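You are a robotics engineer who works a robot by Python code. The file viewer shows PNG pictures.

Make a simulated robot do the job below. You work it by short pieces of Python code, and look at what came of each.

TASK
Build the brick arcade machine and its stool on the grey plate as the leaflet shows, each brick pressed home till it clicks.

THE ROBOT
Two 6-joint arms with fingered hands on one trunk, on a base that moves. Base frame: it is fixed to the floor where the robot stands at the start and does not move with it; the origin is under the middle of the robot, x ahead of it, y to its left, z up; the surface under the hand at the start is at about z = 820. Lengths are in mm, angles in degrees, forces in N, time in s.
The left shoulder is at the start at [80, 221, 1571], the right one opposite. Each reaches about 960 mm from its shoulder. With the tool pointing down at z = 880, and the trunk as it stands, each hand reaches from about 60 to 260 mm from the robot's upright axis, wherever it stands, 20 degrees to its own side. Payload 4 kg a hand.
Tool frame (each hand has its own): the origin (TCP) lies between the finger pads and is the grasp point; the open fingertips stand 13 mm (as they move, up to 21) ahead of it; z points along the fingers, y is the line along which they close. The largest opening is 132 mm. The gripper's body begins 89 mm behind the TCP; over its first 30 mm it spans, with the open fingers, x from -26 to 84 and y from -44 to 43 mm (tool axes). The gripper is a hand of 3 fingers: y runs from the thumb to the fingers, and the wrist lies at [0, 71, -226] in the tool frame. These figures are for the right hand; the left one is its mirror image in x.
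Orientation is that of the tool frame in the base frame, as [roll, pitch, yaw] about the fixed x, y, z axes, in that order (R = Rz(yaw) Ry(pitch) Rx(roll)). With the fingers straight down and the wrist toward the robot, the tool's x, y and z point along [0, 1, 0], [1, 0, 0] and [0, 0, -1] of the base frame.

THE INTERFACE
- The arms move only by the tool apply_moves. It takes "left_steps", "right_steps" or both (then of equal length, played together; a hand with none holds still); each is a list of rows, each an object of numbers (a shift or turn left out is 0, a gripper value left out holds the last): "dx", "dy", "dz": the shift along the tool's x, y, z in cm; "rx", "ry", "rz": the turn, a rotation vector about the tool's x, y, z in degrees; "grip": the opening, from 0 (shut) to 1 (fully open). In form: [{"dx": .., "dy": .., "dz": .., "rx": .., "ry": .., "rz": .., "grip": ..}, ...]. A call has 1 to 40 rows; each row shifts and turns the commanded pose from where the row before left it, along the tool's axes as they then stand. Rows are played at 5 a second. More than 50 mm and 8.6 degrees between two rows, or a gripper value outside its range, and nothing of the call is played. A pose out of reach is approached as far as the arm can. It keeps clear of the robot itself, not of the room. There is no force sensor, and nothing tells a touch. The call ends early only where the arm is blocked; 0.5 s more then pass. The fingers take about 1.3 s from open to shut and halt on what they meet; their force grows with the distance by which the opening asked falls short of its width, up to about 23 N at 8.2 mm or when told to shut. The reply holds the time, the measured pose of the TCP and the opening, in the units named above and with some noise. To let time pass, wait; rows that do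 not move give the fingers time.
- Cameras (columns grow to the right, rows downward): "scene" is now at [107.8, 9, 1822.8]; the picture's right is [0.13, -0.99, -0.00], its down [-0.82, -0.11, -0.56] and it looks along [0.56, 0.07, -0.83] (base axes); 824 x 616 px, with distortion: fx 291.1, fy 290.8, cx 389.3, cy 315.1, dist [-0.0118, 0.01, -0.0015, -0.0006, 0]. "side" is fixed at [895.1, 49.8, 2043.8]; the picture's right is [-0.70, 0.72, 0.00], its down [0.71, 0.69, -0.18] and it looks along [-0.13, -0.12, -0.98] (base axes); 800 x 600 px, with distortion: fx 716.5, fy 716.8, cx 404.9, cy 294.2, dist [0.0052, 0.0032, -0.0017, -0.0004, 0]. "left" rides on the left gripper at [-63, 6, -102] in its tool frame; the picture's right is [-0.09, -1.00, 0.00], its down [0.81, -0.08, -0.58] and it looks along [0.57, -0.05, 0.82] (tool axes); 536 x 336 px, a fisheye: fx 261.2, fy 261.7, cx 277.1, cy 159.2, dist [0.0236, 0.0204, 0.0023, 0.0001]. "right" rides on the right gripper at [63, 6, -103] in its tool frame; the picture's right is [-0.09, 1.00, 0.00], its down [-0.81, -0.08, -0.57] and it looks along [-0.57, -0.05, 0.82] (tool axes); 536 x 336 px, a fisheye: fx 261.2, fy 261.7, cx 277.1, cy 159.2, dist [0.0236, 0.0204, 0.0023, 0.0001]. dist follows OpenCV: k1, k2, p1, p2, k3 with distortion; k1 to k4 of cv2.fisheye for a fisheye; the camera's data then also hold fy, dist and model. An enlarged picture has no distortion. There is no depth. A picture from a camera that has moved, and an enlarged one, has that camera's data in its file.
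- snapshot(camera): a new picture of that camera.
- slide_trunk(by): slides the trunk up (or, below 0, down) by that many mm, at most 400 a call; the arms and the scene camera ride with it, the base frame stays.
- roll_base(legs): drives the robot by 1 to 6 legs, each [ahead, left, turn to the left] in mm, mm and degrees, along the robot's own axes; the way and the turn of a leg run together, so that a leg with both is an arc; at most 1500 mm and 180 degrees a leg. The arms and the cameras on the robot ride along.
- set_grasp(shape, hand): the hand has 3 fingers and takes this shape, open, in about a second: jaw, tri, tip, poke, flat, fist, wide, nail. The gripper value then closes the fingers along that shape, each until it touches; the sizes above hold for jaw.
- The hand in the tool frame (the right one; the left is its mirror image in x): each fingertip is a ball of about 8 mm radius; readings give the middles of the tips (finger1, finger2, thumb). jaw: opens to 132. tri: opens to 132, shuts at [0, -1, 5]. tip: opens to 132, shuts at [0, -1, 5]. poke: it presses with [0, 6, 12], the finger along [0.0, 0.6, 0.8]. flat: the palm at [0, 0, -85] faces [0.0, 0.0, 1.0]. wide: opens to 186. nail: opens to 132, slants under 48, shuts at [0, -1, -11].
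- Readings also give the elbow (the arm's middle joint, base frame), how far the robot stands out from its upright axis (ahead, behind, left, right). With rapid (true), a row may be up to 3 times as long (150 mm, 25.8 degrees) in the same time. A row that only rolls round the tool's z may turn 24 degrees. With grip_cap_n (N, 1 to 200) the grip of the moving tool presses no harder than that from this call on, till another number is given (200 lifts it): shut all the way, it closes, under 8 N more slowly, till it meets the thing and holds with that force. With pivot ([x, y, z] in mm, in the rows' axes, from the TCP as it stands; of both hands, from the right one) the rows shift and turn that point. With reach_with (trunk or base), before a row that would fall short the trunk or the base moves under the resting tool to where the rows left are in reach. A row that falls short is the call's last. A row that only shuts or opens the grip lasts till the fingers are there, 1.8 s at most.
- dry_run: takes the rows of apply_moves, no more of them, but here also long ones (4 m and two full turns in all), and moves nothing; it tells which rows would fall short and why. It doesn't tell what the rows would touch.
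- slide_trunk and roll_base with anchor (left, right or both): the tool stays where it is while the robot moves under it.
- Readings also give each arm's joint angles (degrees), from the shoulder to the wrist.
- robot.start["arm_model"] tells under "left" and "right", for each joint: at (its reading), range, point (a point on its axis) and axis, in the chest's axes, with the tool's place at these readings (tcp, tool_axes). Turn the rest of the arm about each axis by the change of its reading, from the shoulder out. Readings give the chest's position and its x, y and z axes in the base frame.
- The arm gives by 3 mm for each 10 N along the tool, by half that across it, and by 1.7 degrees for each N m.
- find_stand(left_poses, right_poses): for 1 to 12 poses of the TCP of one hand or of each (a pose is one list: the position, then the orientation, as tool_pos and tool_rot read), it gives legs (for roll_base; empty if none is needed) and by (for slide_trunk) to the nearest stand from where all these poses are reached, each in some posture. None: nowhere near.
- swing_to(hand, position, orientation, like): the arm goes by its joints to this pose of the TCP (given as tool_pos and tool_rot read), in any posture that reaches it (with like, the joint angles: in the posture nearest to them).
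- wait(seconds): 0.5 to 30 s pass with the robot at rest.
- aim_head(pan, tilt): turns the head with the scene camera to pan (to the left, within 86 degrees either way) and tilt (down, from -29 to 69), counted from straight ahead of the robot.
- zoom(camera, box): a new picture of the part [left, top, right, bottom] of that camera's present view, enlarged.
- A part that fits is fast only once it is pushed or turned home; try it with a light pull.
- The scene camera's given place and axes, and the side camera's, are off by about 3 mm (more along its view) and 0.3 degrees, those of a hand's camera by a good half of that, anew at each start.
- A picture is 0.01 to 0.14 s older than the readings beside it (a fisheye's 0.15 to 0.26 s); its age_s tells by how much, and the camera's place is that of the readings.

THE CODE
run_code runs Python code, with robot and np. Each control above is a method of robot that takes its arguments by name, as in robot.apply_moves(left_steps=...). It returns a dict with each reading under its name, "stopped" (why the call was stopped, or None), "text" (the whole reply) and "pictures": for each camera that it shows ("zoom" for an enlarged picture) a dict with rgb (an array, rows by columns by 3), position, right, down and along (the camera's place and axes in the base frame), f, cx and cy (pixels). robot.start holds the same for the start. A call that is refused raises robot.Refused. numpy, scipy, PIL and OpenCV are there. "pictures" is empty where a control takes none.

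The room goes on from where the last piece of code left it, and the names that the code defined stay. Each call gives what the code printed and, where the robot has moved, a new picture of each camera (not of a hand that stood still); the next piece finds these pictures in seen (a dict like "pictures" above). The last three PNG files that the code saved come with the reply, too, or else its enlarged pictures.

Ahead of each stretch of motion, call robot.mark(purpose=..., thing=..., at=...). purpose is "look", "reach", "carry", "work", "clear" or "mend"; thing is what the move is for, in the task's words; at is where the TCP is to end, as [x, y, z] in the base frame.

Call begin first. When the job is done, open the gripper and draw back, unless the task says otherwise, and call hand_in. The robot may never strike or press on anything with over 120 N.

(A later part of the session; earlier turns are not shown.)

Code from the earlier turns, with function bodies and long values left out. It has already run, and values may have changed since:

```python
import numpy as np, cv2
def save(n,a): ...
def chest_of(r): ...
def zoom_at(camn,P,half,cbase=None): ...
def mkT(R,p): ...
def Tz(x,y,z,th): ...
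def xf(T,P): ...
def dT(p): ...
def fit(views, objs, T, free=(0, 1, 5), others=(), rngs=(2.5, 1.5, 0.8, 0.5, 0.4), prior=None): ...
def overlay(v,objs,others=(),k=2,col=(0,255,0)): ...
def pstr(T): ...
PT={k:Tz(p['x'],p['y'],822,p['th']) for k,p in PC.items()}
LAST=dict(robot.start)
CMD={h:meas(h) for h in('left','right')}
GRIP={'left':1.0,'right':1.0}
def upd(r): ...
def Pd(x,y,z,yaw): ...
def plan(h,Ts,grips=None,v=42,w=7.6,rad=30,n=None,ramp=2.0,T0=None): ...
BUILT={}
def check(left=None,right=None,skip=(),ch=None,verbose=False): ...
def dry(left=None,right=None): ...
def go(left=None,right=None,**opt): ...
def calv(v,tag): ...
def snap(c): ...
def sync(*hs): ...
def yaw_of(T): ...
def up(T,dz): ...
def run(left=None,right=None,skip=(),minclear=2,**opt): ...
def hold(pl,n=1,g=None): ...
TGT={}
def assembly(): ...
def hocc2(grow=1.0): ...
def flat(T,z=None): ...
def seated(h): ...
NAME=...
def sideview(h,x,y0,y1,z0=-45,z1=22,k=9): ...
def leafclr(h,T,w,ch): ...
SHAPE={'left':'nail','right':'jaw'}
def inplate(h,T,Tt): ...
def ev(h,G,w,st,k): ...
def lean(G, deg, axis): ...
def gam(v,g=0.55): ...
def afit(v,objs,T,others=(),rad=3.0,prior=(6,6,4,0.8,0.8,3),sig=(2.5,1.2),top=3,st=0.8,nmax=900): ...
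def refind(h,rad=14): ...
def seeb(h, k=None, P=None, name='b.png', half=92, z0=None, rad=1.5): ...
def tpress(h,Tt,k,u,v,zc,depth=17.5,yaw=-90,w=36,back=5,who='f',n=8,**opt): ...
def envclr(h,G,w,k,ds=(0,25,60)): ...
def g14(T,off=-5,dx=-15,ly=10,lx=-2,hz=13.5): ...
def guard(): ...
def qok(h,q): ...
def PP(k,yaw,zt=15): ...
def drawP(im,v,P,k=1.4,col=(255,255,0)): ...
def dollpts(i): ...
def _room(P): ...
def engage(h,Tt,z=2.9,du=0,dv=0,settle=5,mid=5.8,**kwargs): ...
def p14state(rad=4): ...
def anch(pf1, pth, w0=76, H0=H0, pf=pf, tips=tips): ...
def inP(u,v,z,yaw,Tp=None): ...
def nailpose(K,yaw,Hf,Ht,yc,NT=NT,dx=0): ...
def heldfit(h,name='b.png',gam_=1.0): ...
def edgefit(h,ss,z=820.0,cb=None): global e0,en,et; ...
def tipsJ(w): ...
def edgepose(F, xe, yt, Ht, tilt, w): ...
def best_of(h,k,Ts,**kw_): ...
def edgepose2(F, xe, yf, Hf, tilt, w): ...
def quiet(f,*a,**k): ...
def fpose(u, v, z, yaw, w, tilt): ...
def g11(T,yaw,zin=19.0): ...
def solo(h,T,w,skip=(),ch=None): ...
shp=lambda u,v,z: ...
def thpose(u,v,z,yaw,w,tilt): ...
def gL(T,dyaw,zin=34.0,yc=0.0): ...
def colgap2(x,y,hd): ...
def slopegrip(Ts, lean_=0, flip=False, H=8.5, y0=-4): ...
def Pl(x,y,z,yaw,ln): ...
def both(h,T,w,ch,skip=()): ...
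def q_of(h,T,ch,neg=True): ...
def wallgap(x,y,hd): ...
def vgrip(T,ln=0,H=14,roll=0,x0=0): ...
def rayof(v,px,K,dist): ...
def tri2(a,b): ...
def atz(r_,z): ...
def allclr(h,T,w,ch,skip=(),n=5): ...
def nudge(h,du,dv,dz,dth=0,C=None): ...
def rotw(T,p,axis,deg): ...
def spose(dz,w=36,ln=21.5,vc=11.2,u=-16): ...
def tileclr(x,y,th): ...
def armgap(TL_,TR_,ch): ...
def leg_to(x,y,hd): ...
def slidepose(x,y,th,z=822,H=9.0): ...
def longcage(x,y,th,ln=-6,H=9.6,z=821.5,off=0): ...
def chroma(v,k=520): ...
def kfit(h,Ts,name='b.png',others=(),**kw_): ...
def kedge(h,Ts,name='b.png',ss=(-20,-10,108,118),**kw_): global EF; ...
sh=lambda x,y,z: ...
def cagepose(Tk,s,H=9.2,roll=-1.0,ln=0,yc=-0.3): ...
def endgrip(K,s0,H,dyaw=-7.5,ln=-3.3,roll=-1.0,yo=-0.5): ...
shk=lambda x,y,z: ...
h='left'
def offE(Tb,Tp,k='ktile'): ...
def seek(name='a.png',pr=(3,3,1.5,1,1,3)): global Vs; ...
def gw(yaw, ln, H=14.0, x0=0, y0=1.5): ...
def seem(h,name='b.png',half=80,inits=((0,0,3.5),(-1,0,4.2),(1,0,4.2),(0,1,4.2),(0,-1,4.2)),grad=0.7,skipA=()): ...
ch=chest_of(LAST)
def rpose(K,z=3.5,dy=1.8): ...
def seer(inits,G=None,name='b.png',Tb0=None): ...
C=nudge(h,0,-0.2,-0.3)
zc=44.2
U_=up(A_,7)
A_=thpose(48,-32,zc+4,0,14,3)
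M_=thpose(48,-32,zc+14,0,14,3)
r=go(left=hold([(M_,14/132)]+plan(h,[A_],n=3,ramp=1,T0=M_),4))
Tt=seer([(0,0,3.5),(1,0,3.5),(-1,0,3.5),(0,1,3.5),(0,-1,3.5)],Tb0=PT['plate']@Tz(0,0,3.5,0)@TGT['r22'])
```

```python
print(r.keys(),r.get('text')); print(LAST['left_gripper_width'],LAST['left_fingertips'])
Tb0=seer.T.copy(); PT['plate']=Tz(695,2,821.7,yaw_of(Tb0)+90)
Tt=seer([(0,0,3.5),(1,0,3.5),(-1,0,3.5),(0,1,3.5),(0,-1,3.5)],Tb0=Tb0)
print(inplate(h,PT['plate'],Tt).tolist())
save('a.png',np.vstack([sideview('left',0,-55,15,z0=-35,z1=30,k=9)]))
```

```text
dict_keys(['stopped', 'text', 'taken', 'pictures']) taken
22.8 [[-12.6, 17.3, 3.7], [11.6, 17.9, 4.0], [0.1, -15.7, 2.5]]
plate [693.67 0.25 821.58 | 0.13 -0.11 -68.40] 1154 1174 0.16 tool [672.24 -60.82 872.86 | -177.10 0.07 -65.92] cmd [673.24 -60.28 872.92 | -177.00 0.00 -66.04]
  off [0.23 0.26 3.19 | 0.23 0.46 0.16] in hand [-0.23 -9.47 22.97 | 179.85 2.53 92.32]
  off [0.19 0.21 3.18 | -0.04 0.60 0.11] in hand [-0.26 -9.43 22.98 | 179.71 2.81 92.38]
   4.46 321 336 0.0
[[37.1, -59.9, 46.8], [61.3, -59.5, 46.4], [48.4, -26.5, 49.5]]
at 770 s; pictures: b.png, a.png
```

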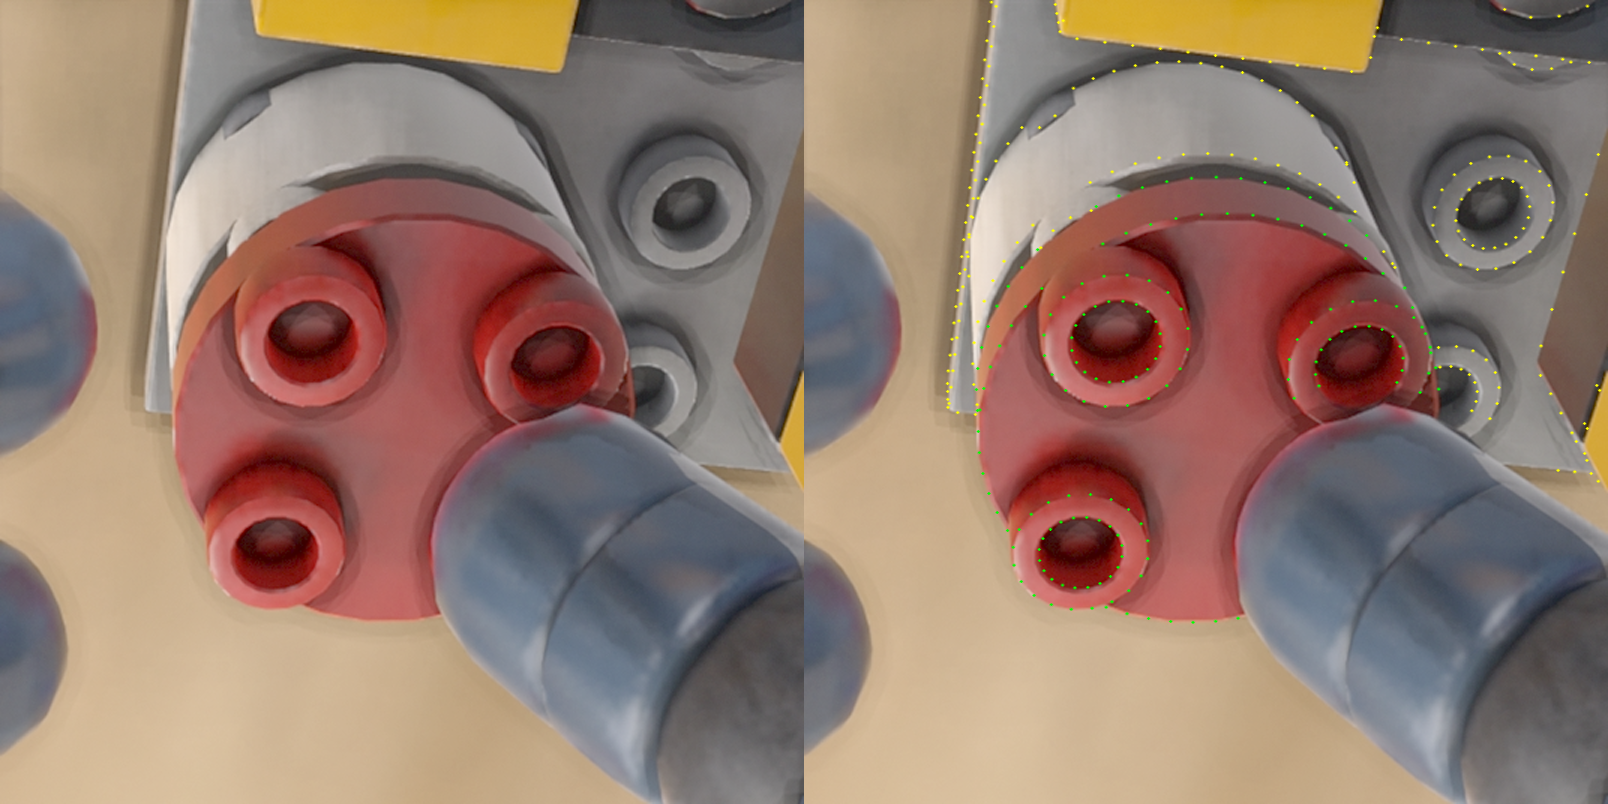

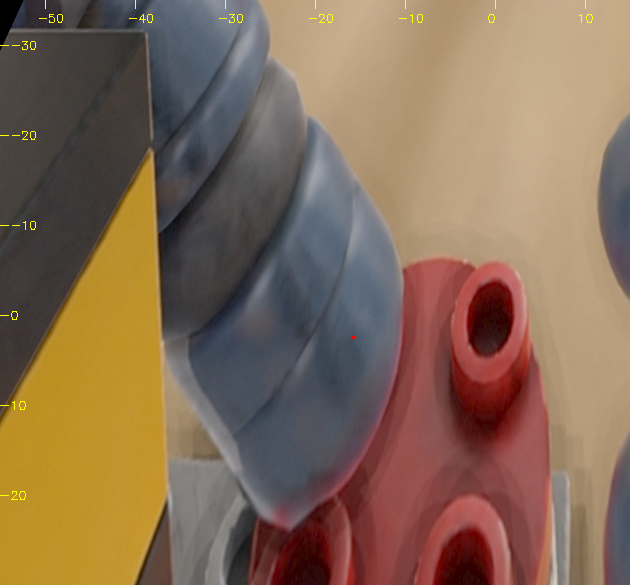

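```python
CMD[h]=Tt; PT['plate']=flat(PT['plate'],PT['plate'][2,3]); zc=44.5
A_=thpose(48,-32.7,zc+7,2,14,3); U_=up(Tt,3.5)
robot.mark(purpose='mend',thing=NAME['r22'],at=A_[:3,3].round().tolist())
r=go(left=hold([(up(Tt,2),None),(U_,None),(U_,None)]+plan(h,[A_],n=2,ramp=0.5,T0=U_),4))
Tt=seer([(0,0,3.3),(1,0,3.3),(-1,0,3.3),(0,1,3.3),(0,-1,3.3)],Tb0=PT['plate']@Tz(0,0,3.2,0)@TGT['r22'])
print(inplate(h,PT['plate'],Tt).tolist())
save('a.png',np.vstack([sideview('left',0,-55,15,z0=-35,z1=30,k=9)]))
```

```text
left t 771.8 at [668.1, -62.6, 875.6] [-177.2, 0.2, -66.5] err [ 1.6  0.1 -0.6] w 14.1 [[-11.4, 15.3, 4.9], [11.4, 15.6, 4.8], [-0.6, -16.3, 4.0]]
plate [694.08 -0.04 822.87 | 0.15 -0.21 -68.38] 1325 1335 0.22 tool [667.76 -62.66 877.48 | -177.11 0.14 -66.47] cmd [666.48 -62.74 876.16 | -177.00 0.00 -66.40]
  off [0.28 0.09 3.30 | -0.35 -0.05 -0.16] in hand [0.24 -14.25 26.37 | -179.50 3.08 92.08]
  off [0.21 0.02 3.55 | -0.31 -0.13 -0.22] in hand [0.16 -14.19 26.12 | -179.42 3.04 92.14]
   4.23 291 314 0.0
[[37.8, -62.8, 49.0], [60.6, -62.4, 49.0], [47.5, -31.0, 51.4]]
at 772 s; pictures: scene, left, side, b.png, a.png
```

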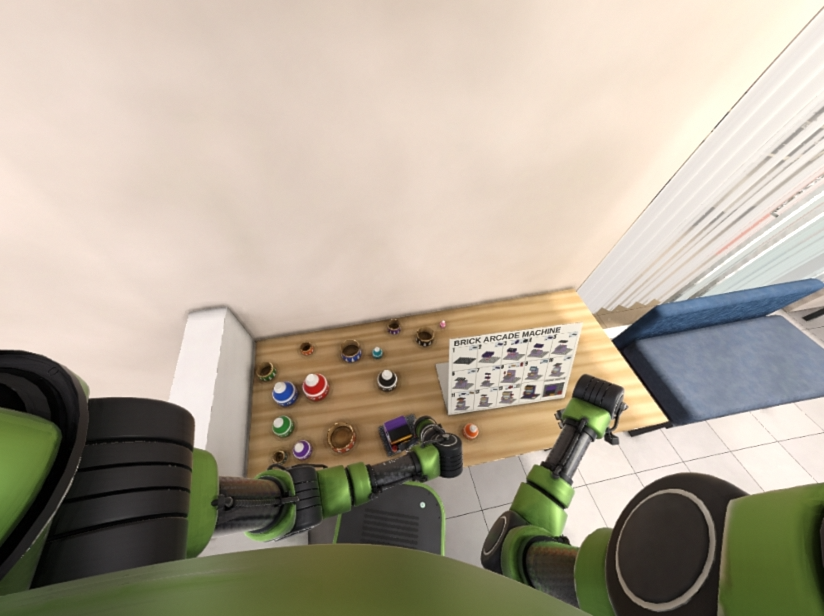

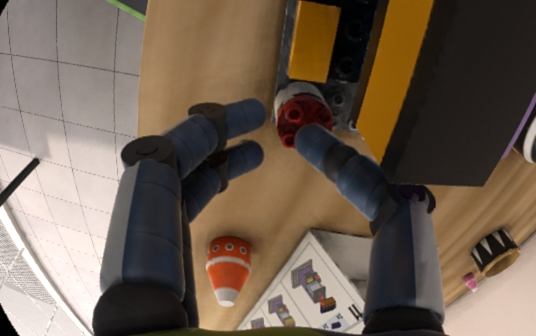

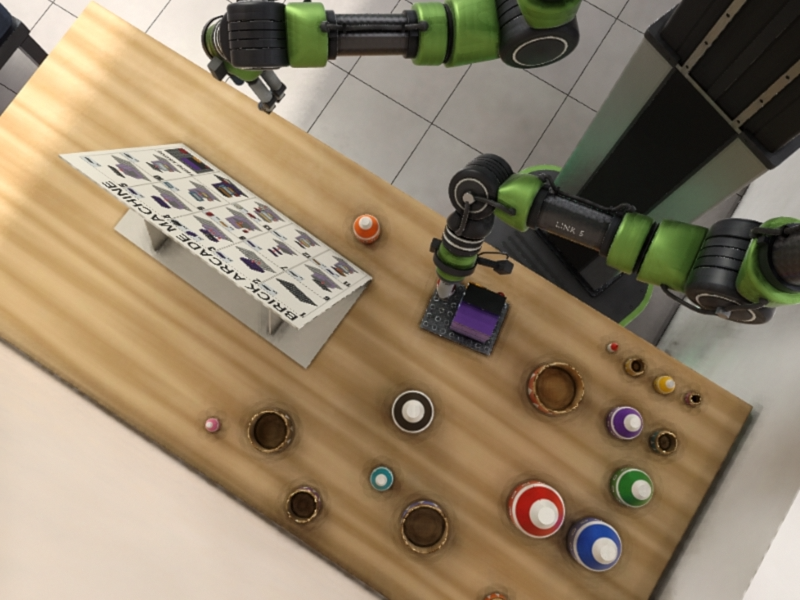

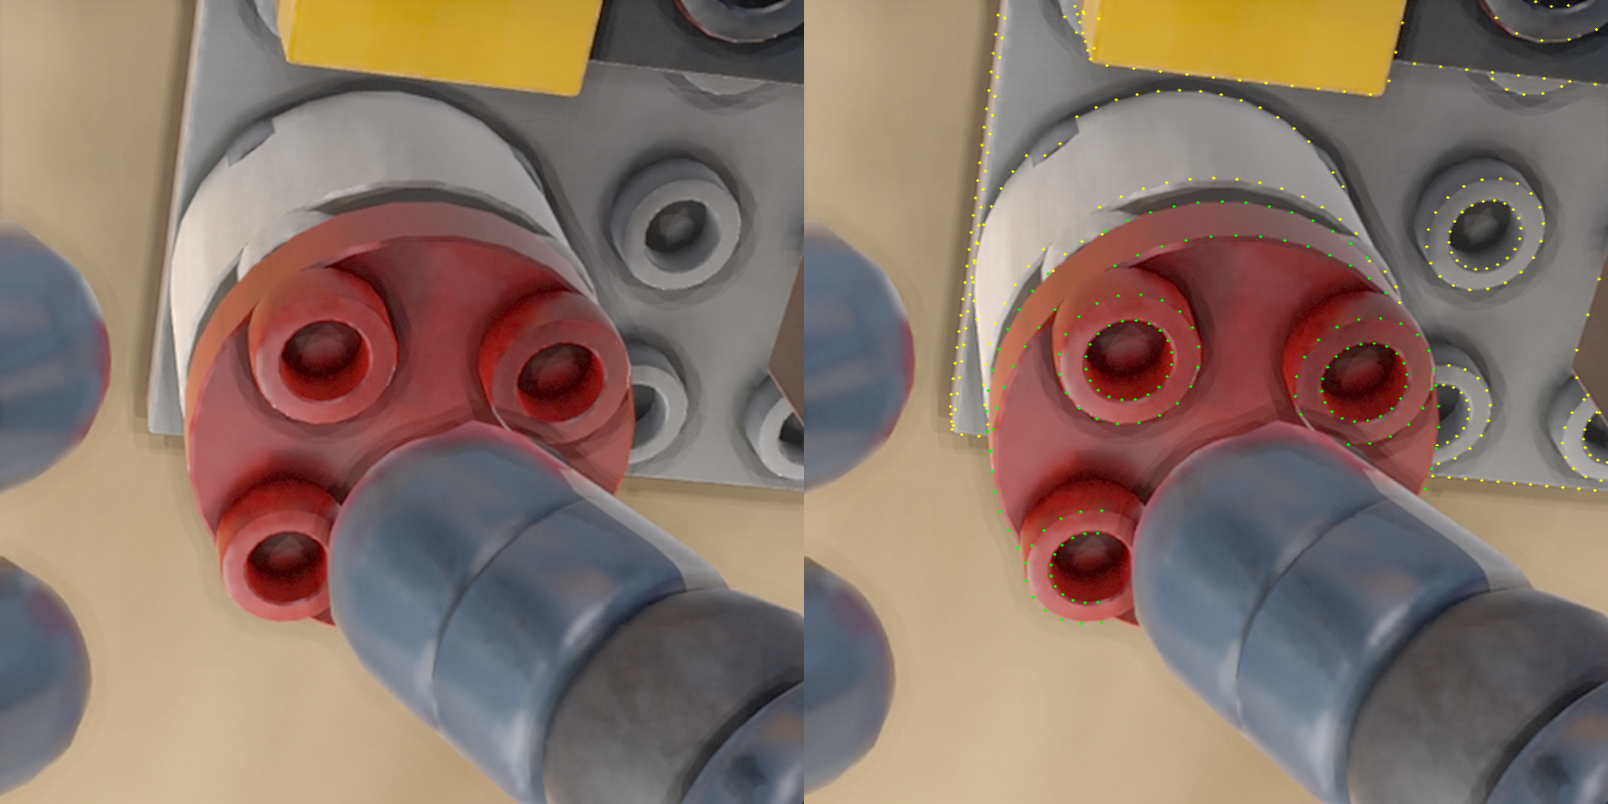

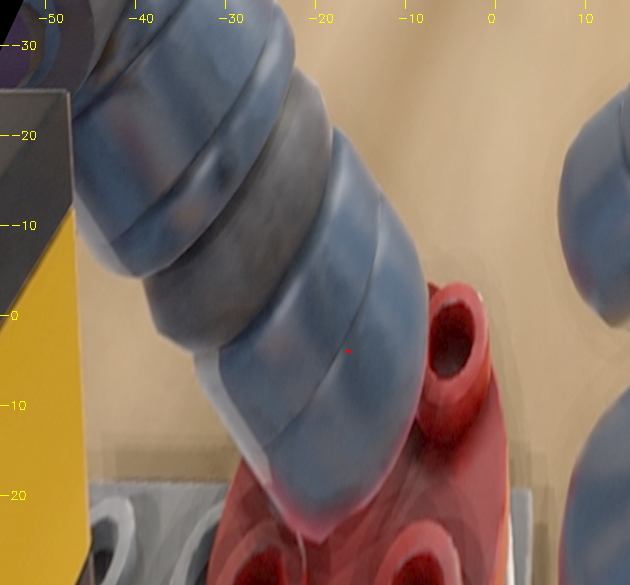

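```python
CMD[h]=Tt; PT['plate']=flat(PT['plate'],PT['plate'][2,3])
A_=thpose(48.3,-33.6,zc+6,2,14,3); B_=up(A_,-6-14); C_=up(A_,3)
pl=hold([(A_,None)],1)+hold(plan(h,[B_],n=8,ramp=1.5,T0=A_),2)+hold(plan(h,[C_],n=4,ramp=1,T0=B_),3)
robot.mark(purpose='work',thing=NAME['r22'],at=up(A_,-10)[:3,3].round().tolist())
r=go(left=pl)
Tt=seer([(0,0,0),(1,0,0),(-1,0,0),(0,1,0),(0,-1,0),(0,0,3.3)],Tb0=PT['plate']@Tz(0,0,0.3,0)@TGT['r22'])
print(inplate(h,PT['plate'],Tt).tolist())
```

```text
left t 775.7 at [664.9, -65.5, 877.1] [-176.9, -0.5, -66.5] err [-1.3 -1.9 -2.3] w 14.5 [[-11.4, 15.3, 4.9], [11.4, 15.6, 4.8], [-0.6, -16.3, 4.0]]
plate [694.66 1.45 821.57 | 0.11 -0.21 -68.08] 1405 1426 0.19 tool [665.95 -62.89 878.38 | -176.89 -0.45 -66.35] cmd [666.17 -63.64 879.44 | -177.00 -0.00 -66.38]
  off [-0.10 -0.06 -0.02 | -0.32 0.72 -0.04] in hand [-0.85 -16.86 32.07 | 179.13 3.33 91.77]
  off [-0.07 -0.01 -0.14 | -0.19 0.96 0.01] in hand [-0.82 -16.90 32.19 | 178.90 3.20 91.72]
   4.4 292 308 0.0
[[38.3, -65.9, 51.0], [61.1, -65.5, 51.2], [48.1, -34.1, 53.6]]
at 776 s; pictures: scene, side, b.png
```

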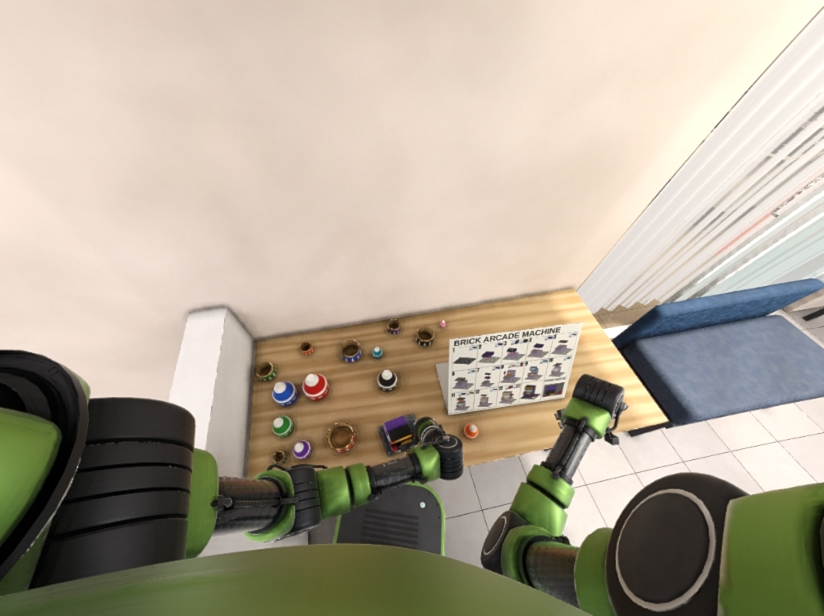

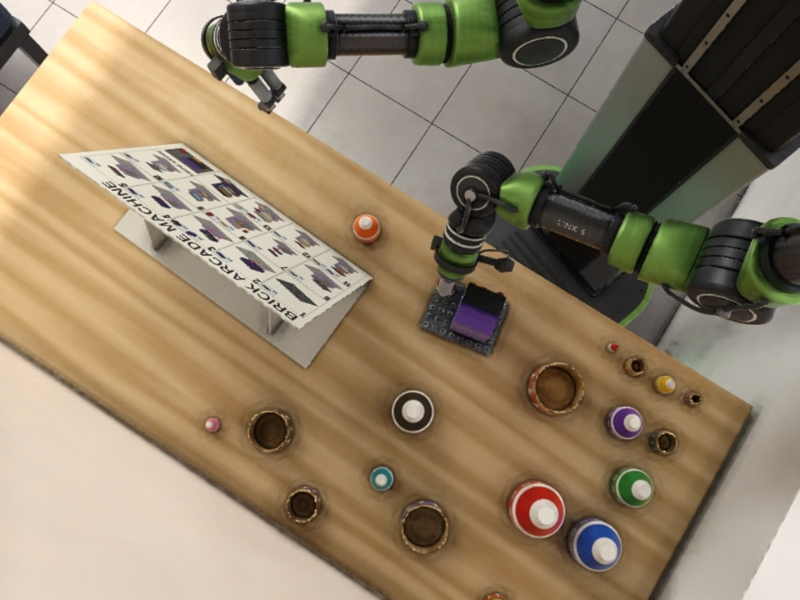

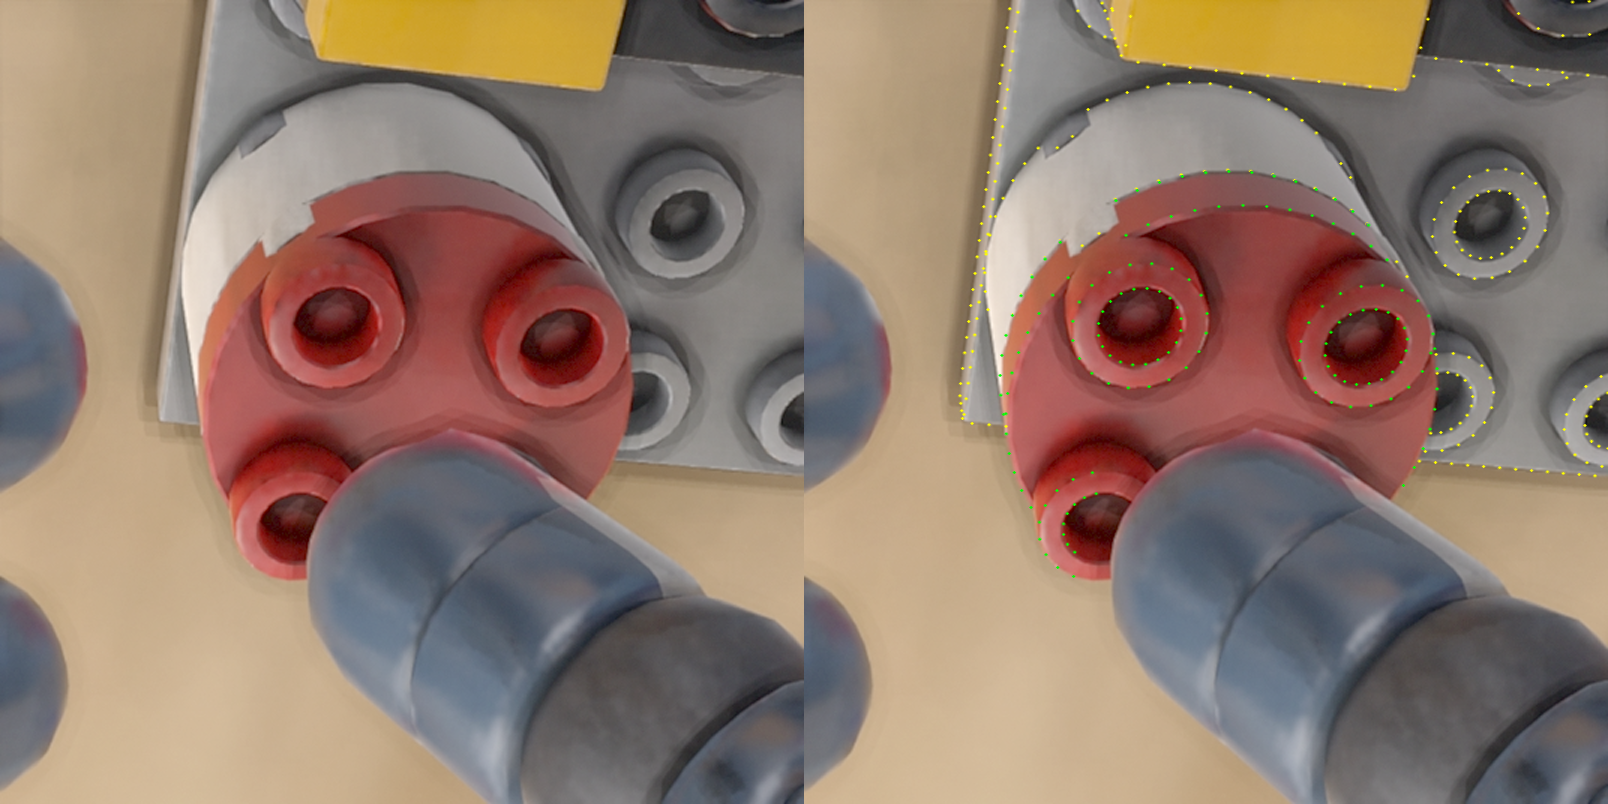

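```python
CMD[h]=Tt; PT['plate']=flat(PT['plate'],821.7); ch=chest_of(LAST); sync('right')
print(pstr(CMD['right']),[allclr('right',CMD['right'],w,ch,n=2) for w in (40,132)],[leafclr('right',CMD['right'],w,ch) for w in (40,132)])
vv=PT['plate'][:3,1]
E1=mkT(Tt[:3,:3],Tt[:3,3]-vv*25+[0,0,30]); E2=Pd(535,-40,965,-60)
plL=plan(h,[E1,E2],[20/132,1.0],v=26,rad=25,ramp=2.5); plL=hold(plL,4)
plR=[(CMD['right'],g) for g in np.r_[np.linspace(45/132,1,len(plL)-4),[1]*4]]
print(len(plL),check(left=plL,right=plR),dry(plL,plR))
print([check(left=plL[i:i+1])['left']['clear'][:3] for i in range(len(plL)-4)])
```

```text
[697.42 -467.99 1008.80 | 179.89 0.01 -172.30] [[(158.0, 'leaf', 'fing', 1), (206.5, 'strut', 'tab', 29)], [(157.6, 'leaf', 'fing', 1), (190.9, 'doll2', 'fing', 1)]] [(158, 38), (158, 38)]
13 {'left': {'n': 13, 'clear': (12.2, 'r22', 'fing', 0), 'margin': (4, 7), 'jump': 4, 'q': [-84, -9, 102, -37, -111, -68]}, 'right': {'n': 13, 'clear': (157.6, 'leaf', 'fing', 7), 'margin': (38, 0), 'jump': 0, 'q': [31, -7, 107, -28, -72, -134]}, 'arms': 1} ['every row is in reach']
[(12.2, 'r22', 'fing'), (16.7, 'ktile', 'fing'), (15.8, 'ktile', 'fing'), (15.4, 'ktile', 'fing'), (23.8, 'ktile', 'fing'), (34.4, 'ktile', 'fing'), (43.9, 'ktile', 'fing'), (50.0, 'ktile', 'fing'), (52.1, 'ktile', 'fing')]
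at 776 s; pictures: scene, side
```

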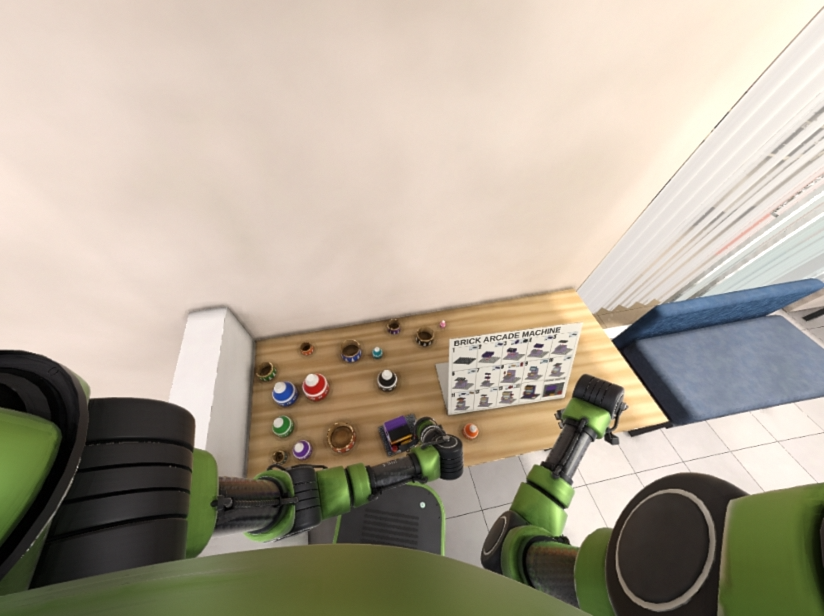

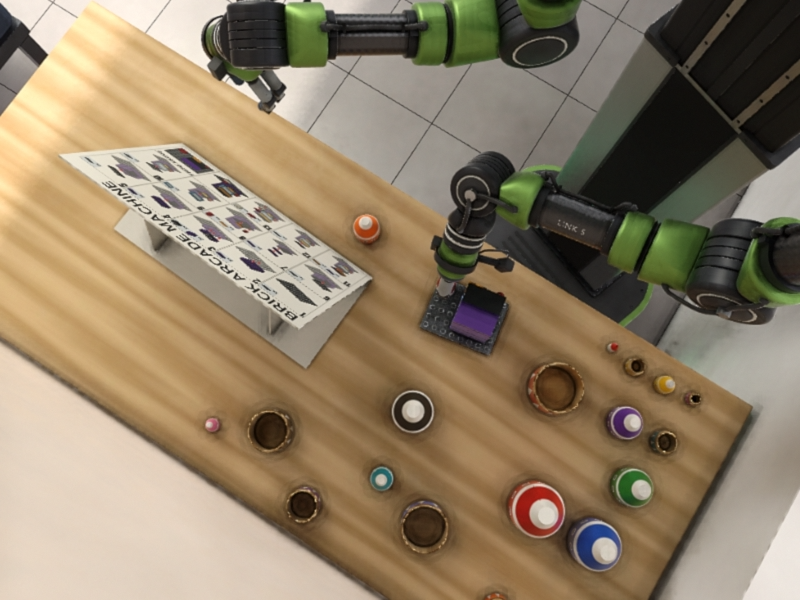

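```python
res=[]
for e1 in ((30,25),(40,10)):
  for mid in ((600,-30,915,-75),(590,0,920,-85),(605,-40,905,-72)):
    for end in ((560,70,975,-95),(555,40,960,-90),(550,100,970,-100),(545,60,940,-90)):
        E1=mkT(Tt[:3,:3],Tt[:3,3]-vv*e1[0]+[0,0,e1[1]])
        plL=hold(plan(h,[E1,Pd(*mid),Pd(*end)],[16/132,50/132,1.0],v=30,rad=30,ramp=2.5),3)
        plR=[(CMD['right'],g) for g in np.r_[np.linspace(45/132,1,len(plL)-3),[1]*3]]
        c=check(left=plL,right=plR); cl=[check(left=plL[i:i+1])['left']['clear'][0] for i in range(1,len(plL)-3)]
        res.append((min(min(cl)*2,c['arms']/1.5,c['left']['margin'][0]*3),e1,mid,end,min(cl),cl[-1],c['arms'],c['left']['margin'],c['left']['q'],plL,plR))
res.sort(key=lambda a:-a[0])
for a in res[:8]: print(a[:9])
```

```text
(9.8, (30, 25), (600, -30, 915, -75), (555, 40, 960, -90), 4.9, 14.0, 59, (25, 2), [-81, -27, 115, -40, -87, -91])
(9.6, (30, 25), (600, -30, 915, -75), (560, 70, 975, -95), 4.8, 33.7, 59, (25, 2), [-79, -32, 121, -40, -82, -96])
(9.0, (30, 25), (600, -30, 915, -75), (550, 100, 970, -100), 4.5, 53.9, 59, (25, 2), [-81, -38, 122, -40, -78, -95])
(7.8, (40, 10), (600, -30, 915, -75), (555, 40, 960, -90), 3.9, 14.0, 60, (26, 2), [-81, -27, 115, -40, -87, -91])
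(7.4, (40, 10), (600, -30, 915, -75), (560, 70, 975, -95), 3.7, 33.7, 60, (26, 2), [-79, -32, 121, -40, -82, -96])
(7.2, (30, 25), (600, -30, 915, -75), (545, 60, 940, -90), 3.6, 26.1, 60, (23, 9), [-84, -29, 113, -40, -86, -86])
(7.0, (40, 10), (600, -30, 915, -75), (550, 100, 970, -100), 3.5, 53.9, 60, (25, 9), [-81, -38, 122, -40, -78, -95])
(6.8, (30, 25), (590, 0, 920, -85), (555, 40, 960, -90), 3.4, 14.0, 61, (26, 2), [-81, -27, 115, -40, -87, -91])
at 776 s; pictures: none, as the robot has not moved
```

```python
res=[]
for mid in ((648,-66,975,-78),(640,-60,970,-85),(645,-70,965,-80)):
    for end in ((565,30,1010,-100),(570,50,1020,-100),(560,0,1000,-100),(555,40,1000,-105)):
        E1=mkT(Tt[:3,:3],Tt[:3,3]-vv*8+[0,0,35])
        plL=hold(plan(h,[E1,Pd(*mid),Pd(*end)],[14/132,30/132,1.0],v=30,rad=30,ramp=2.5),4)
        plR=[(CMD['right'],g) for g in np.r_[np.linspace(45/132,1,len(plL)-4),[1]*4]]
        c=check(left=plL,right=plR); cl=[check(left=plL[i:i+1])['left']['clear'][0] for i in range(1,len(plL)-4)]
        res.append((min(min(cl)*2,c['arms']/1.5,c['left']['margin'][0]*3),mid,end,min(cl),cl[-1],c['arms'],c['left']['margin'],c['left']['q'],plL,plR))
res.sort(key=lambda a:-a[0])
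for a in res[:8]: print(a[:8])
```

```text
(34.4, (645, -70, 965, -80), (565, 30, 1010, -100), 17.2, 55.3, 55, (23, 9), [-78, -27, 124, -39, -85, -106])
(34.2, (648, -66, 975, -78), (565, 30, 1010, -100), 17.1, 55.3, 56, (23, 9), [-78, -27, 124, -39, -85, -106])
(34.2, (645, -70, 965, -80), (570, 50, 1020, -100), 17.1, 63.7, 56, (20, 10), [-76, -31, 127, -38, -84, -108])
(34.0, (648, -66, 975, -78), (570, 50, 1020, -100), 17.0, 63.7, 57, (20, 10), [-76, -31, 127, -38, -84, -108])
(34.0, (648, -66, 975, -78), (555, 40, 1000, -105), 17.0, 48.8, 56, (24, 9), [-80, -30, 123, -38, -81, -106])
(34.0, (645, -70, 965, -80), (560, 0, 1000, -100), 17.0, 51.9, 52, (26, 2), [-80, -23, 119, -39, -86, -104])
(34.0, (645, -70, 965, -80), (555, 40, 1000, -105), 17.0, 48.8, 54, (24, 9), [-80, -30, 123, -38, -81, -106])
(33.8, (648, -66, 975, -78), (560, 0, 1000, -100), 16.9, 51.9, 53, (25, 2), [-80, -23, 119, -39, -86, -104])
at 776 s; pictures: none, as the robot has not moved
```

```python
a=[x for x in res if x[1]==(645,-70,965,-80) and x[2]==(565,30,1010,-100)][0]; plL,plR=a[8],a[9]
robot.mark(purpose='clear',thing='brick arcade machine and its stool',at=[565,30,1010])
r=run(left=plL,right=plR,grip_cap_n=200); print(r['left_joint angles'],r['stopped'])
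Pc=xf(PT['plate'],[0,-10,55])
ims=[]
for cam,half in (('scene',34),('side',66)):
    v=zoom_at(cam,Pc,half); ims.append(cv2.resize(gam(v,0.7)['rgb'],(824,616)))
save('a.png',np.hstack(ims))
```

```text
{'left': {'n': 14, 'clear': (14.2, 'r22', 'fing', 0), 'margin': (23, 9), 'jump': 9, 'q': [-78, -27, 124, -39, -85, -106]}, 'right': {'n': 14, 'clear': (157.6, 'leaf', 'fing', 8), 'margin': (38, 0), 'jump': 0, 'q': [31, -7, 107, -28, -72, -134]}, 'arms': 55} 
left t 778.6 at [565.1, 30.7, 1009.5] [179.8, 0.1, -100.3] err [ 0.1  0.7 -0.5] w 132.0 [[-11.7, 73.4, 6.1], [12.3, 73.6, 5.0], [0.2, -74.5, 5.1]]
right t 778.6 at [697.1, -466.9, 1009.4] [179.7, 0.0, -172.3] err [-0.3  1.1  0.6] w 131.5 [[10.9, 74.8, 5.3], [-12.2, 73.6, 4.5], [0.2, -75.0, 4.4]]
[-79.3, -27.2, 0.0, 123.4, -38.7, -85.9, -104.9] None
at 779 s; pictures: scene, right, left, side, a.png
```

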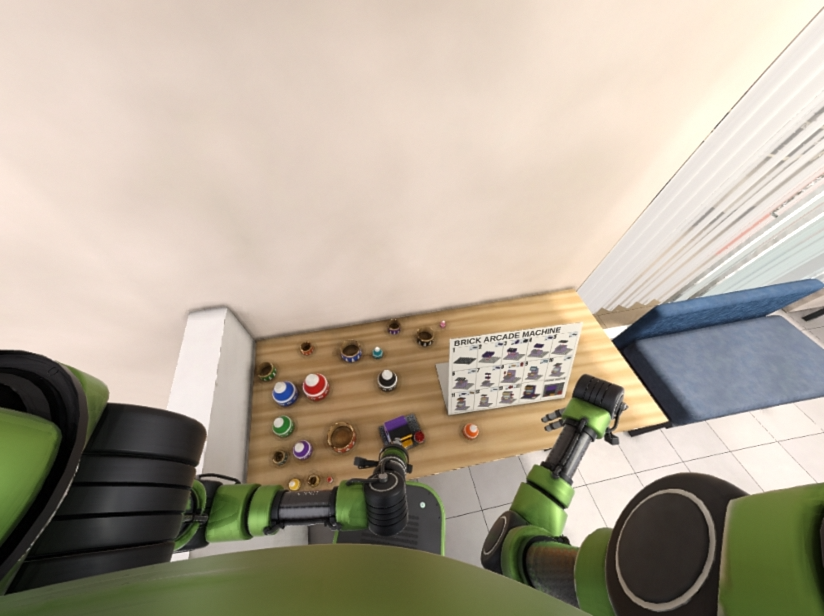

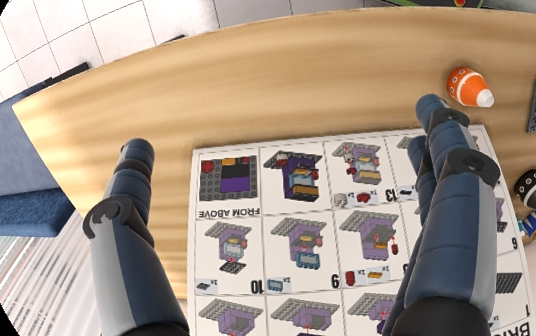

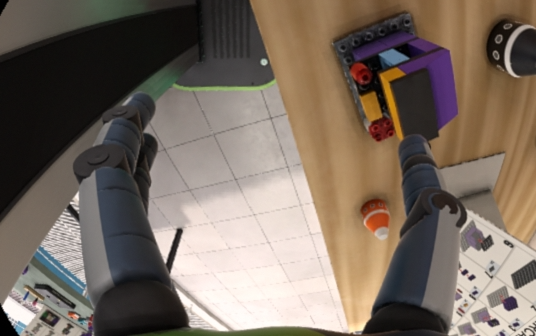

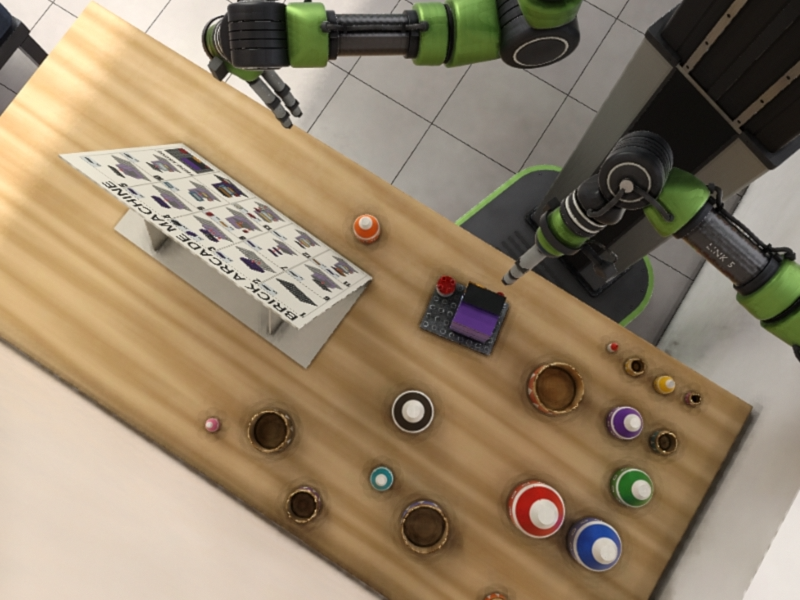

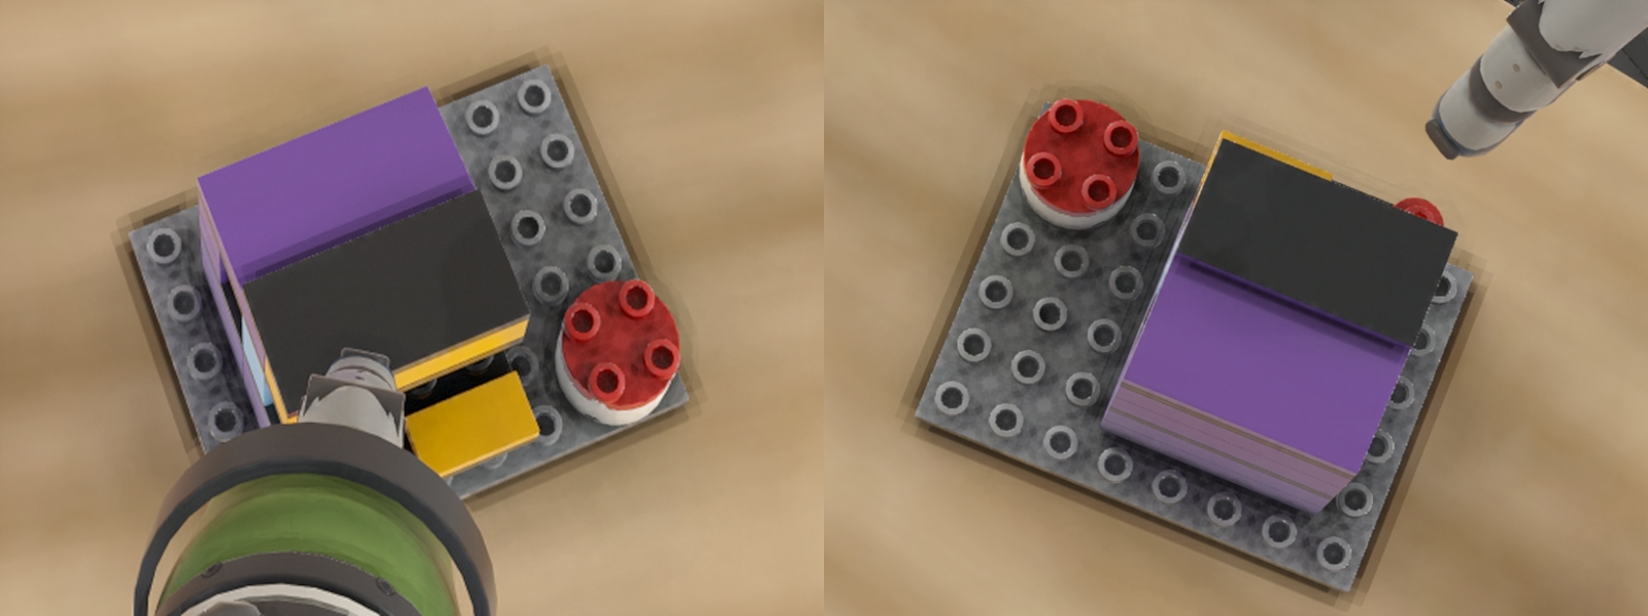

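```python
cb=snap('left'); Pc=xf(PT['plate'],[-5,-15,62])
v=calv(zoom_at('left',Pc,78,cb),'left'); v['occ']=hocc2()
Tp,s=afit(gam(v,0.7),assembly(),PT['plate'],[],rad=4,top=2)
Tp,ip=fit([v],assembly(),Tp,free=range(6),rngs=(0.8,0.5,0.35,0.3),prior=(3,3,3,0.4,0.4,3)); print(pstr(Tp),ip['n'],ip['nvis'],ip['med']); PT['plate']=Tp
vg=gam(v,0.6); raw=cv2.resize(vg['rgb'],None,fx=1.7,fy=1.7,interpolation=cv2.INTER_CUBIC)
save('b.png',np.hstack([raw,overlay(vg,[(n,Tp@T) for n,T in assembly()],k=1.7)]))
ims=[]
for P in ([-48,-20,25],[-48,-25,62],[-40,-20,100],[40,-35,20]):
    w=zoom_at('left',xf(Tp,P),36,cb); ims.append(cv2.resize(gam(w,0.55)['rgb'],(700,700),interpolation=cv2.INTER_CUBIC))
save('a.png',np.vstack([np.hstack(ims[:2]),np.hstack(ims[2:])]))
s0=robot.start['pictures']['side']['rgb']; s1=robot.snapshot(camera='side')['pictures']['side']['rgb']
save('c.png',np.hstack([s0,s1])); print(sorted(BUILT),len(BUILT),list(PT))
```

```text
[695.46 0.49 821.12 | 0.12 -0.02 -68.23] 2606 2638 0.2
['k22', 'k24', 'k34', 'k44', 'ktile', 'o14', 'otile', 'p12L', 'p12R', 'p14L', 'p14R', 'p24F', 'p24L', 'p24R', 'r11', 'r22', 'slope', 'w22', 'win'] 19 ['plate']
at 779 s; pictures: b.png, a.png, c.png
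```

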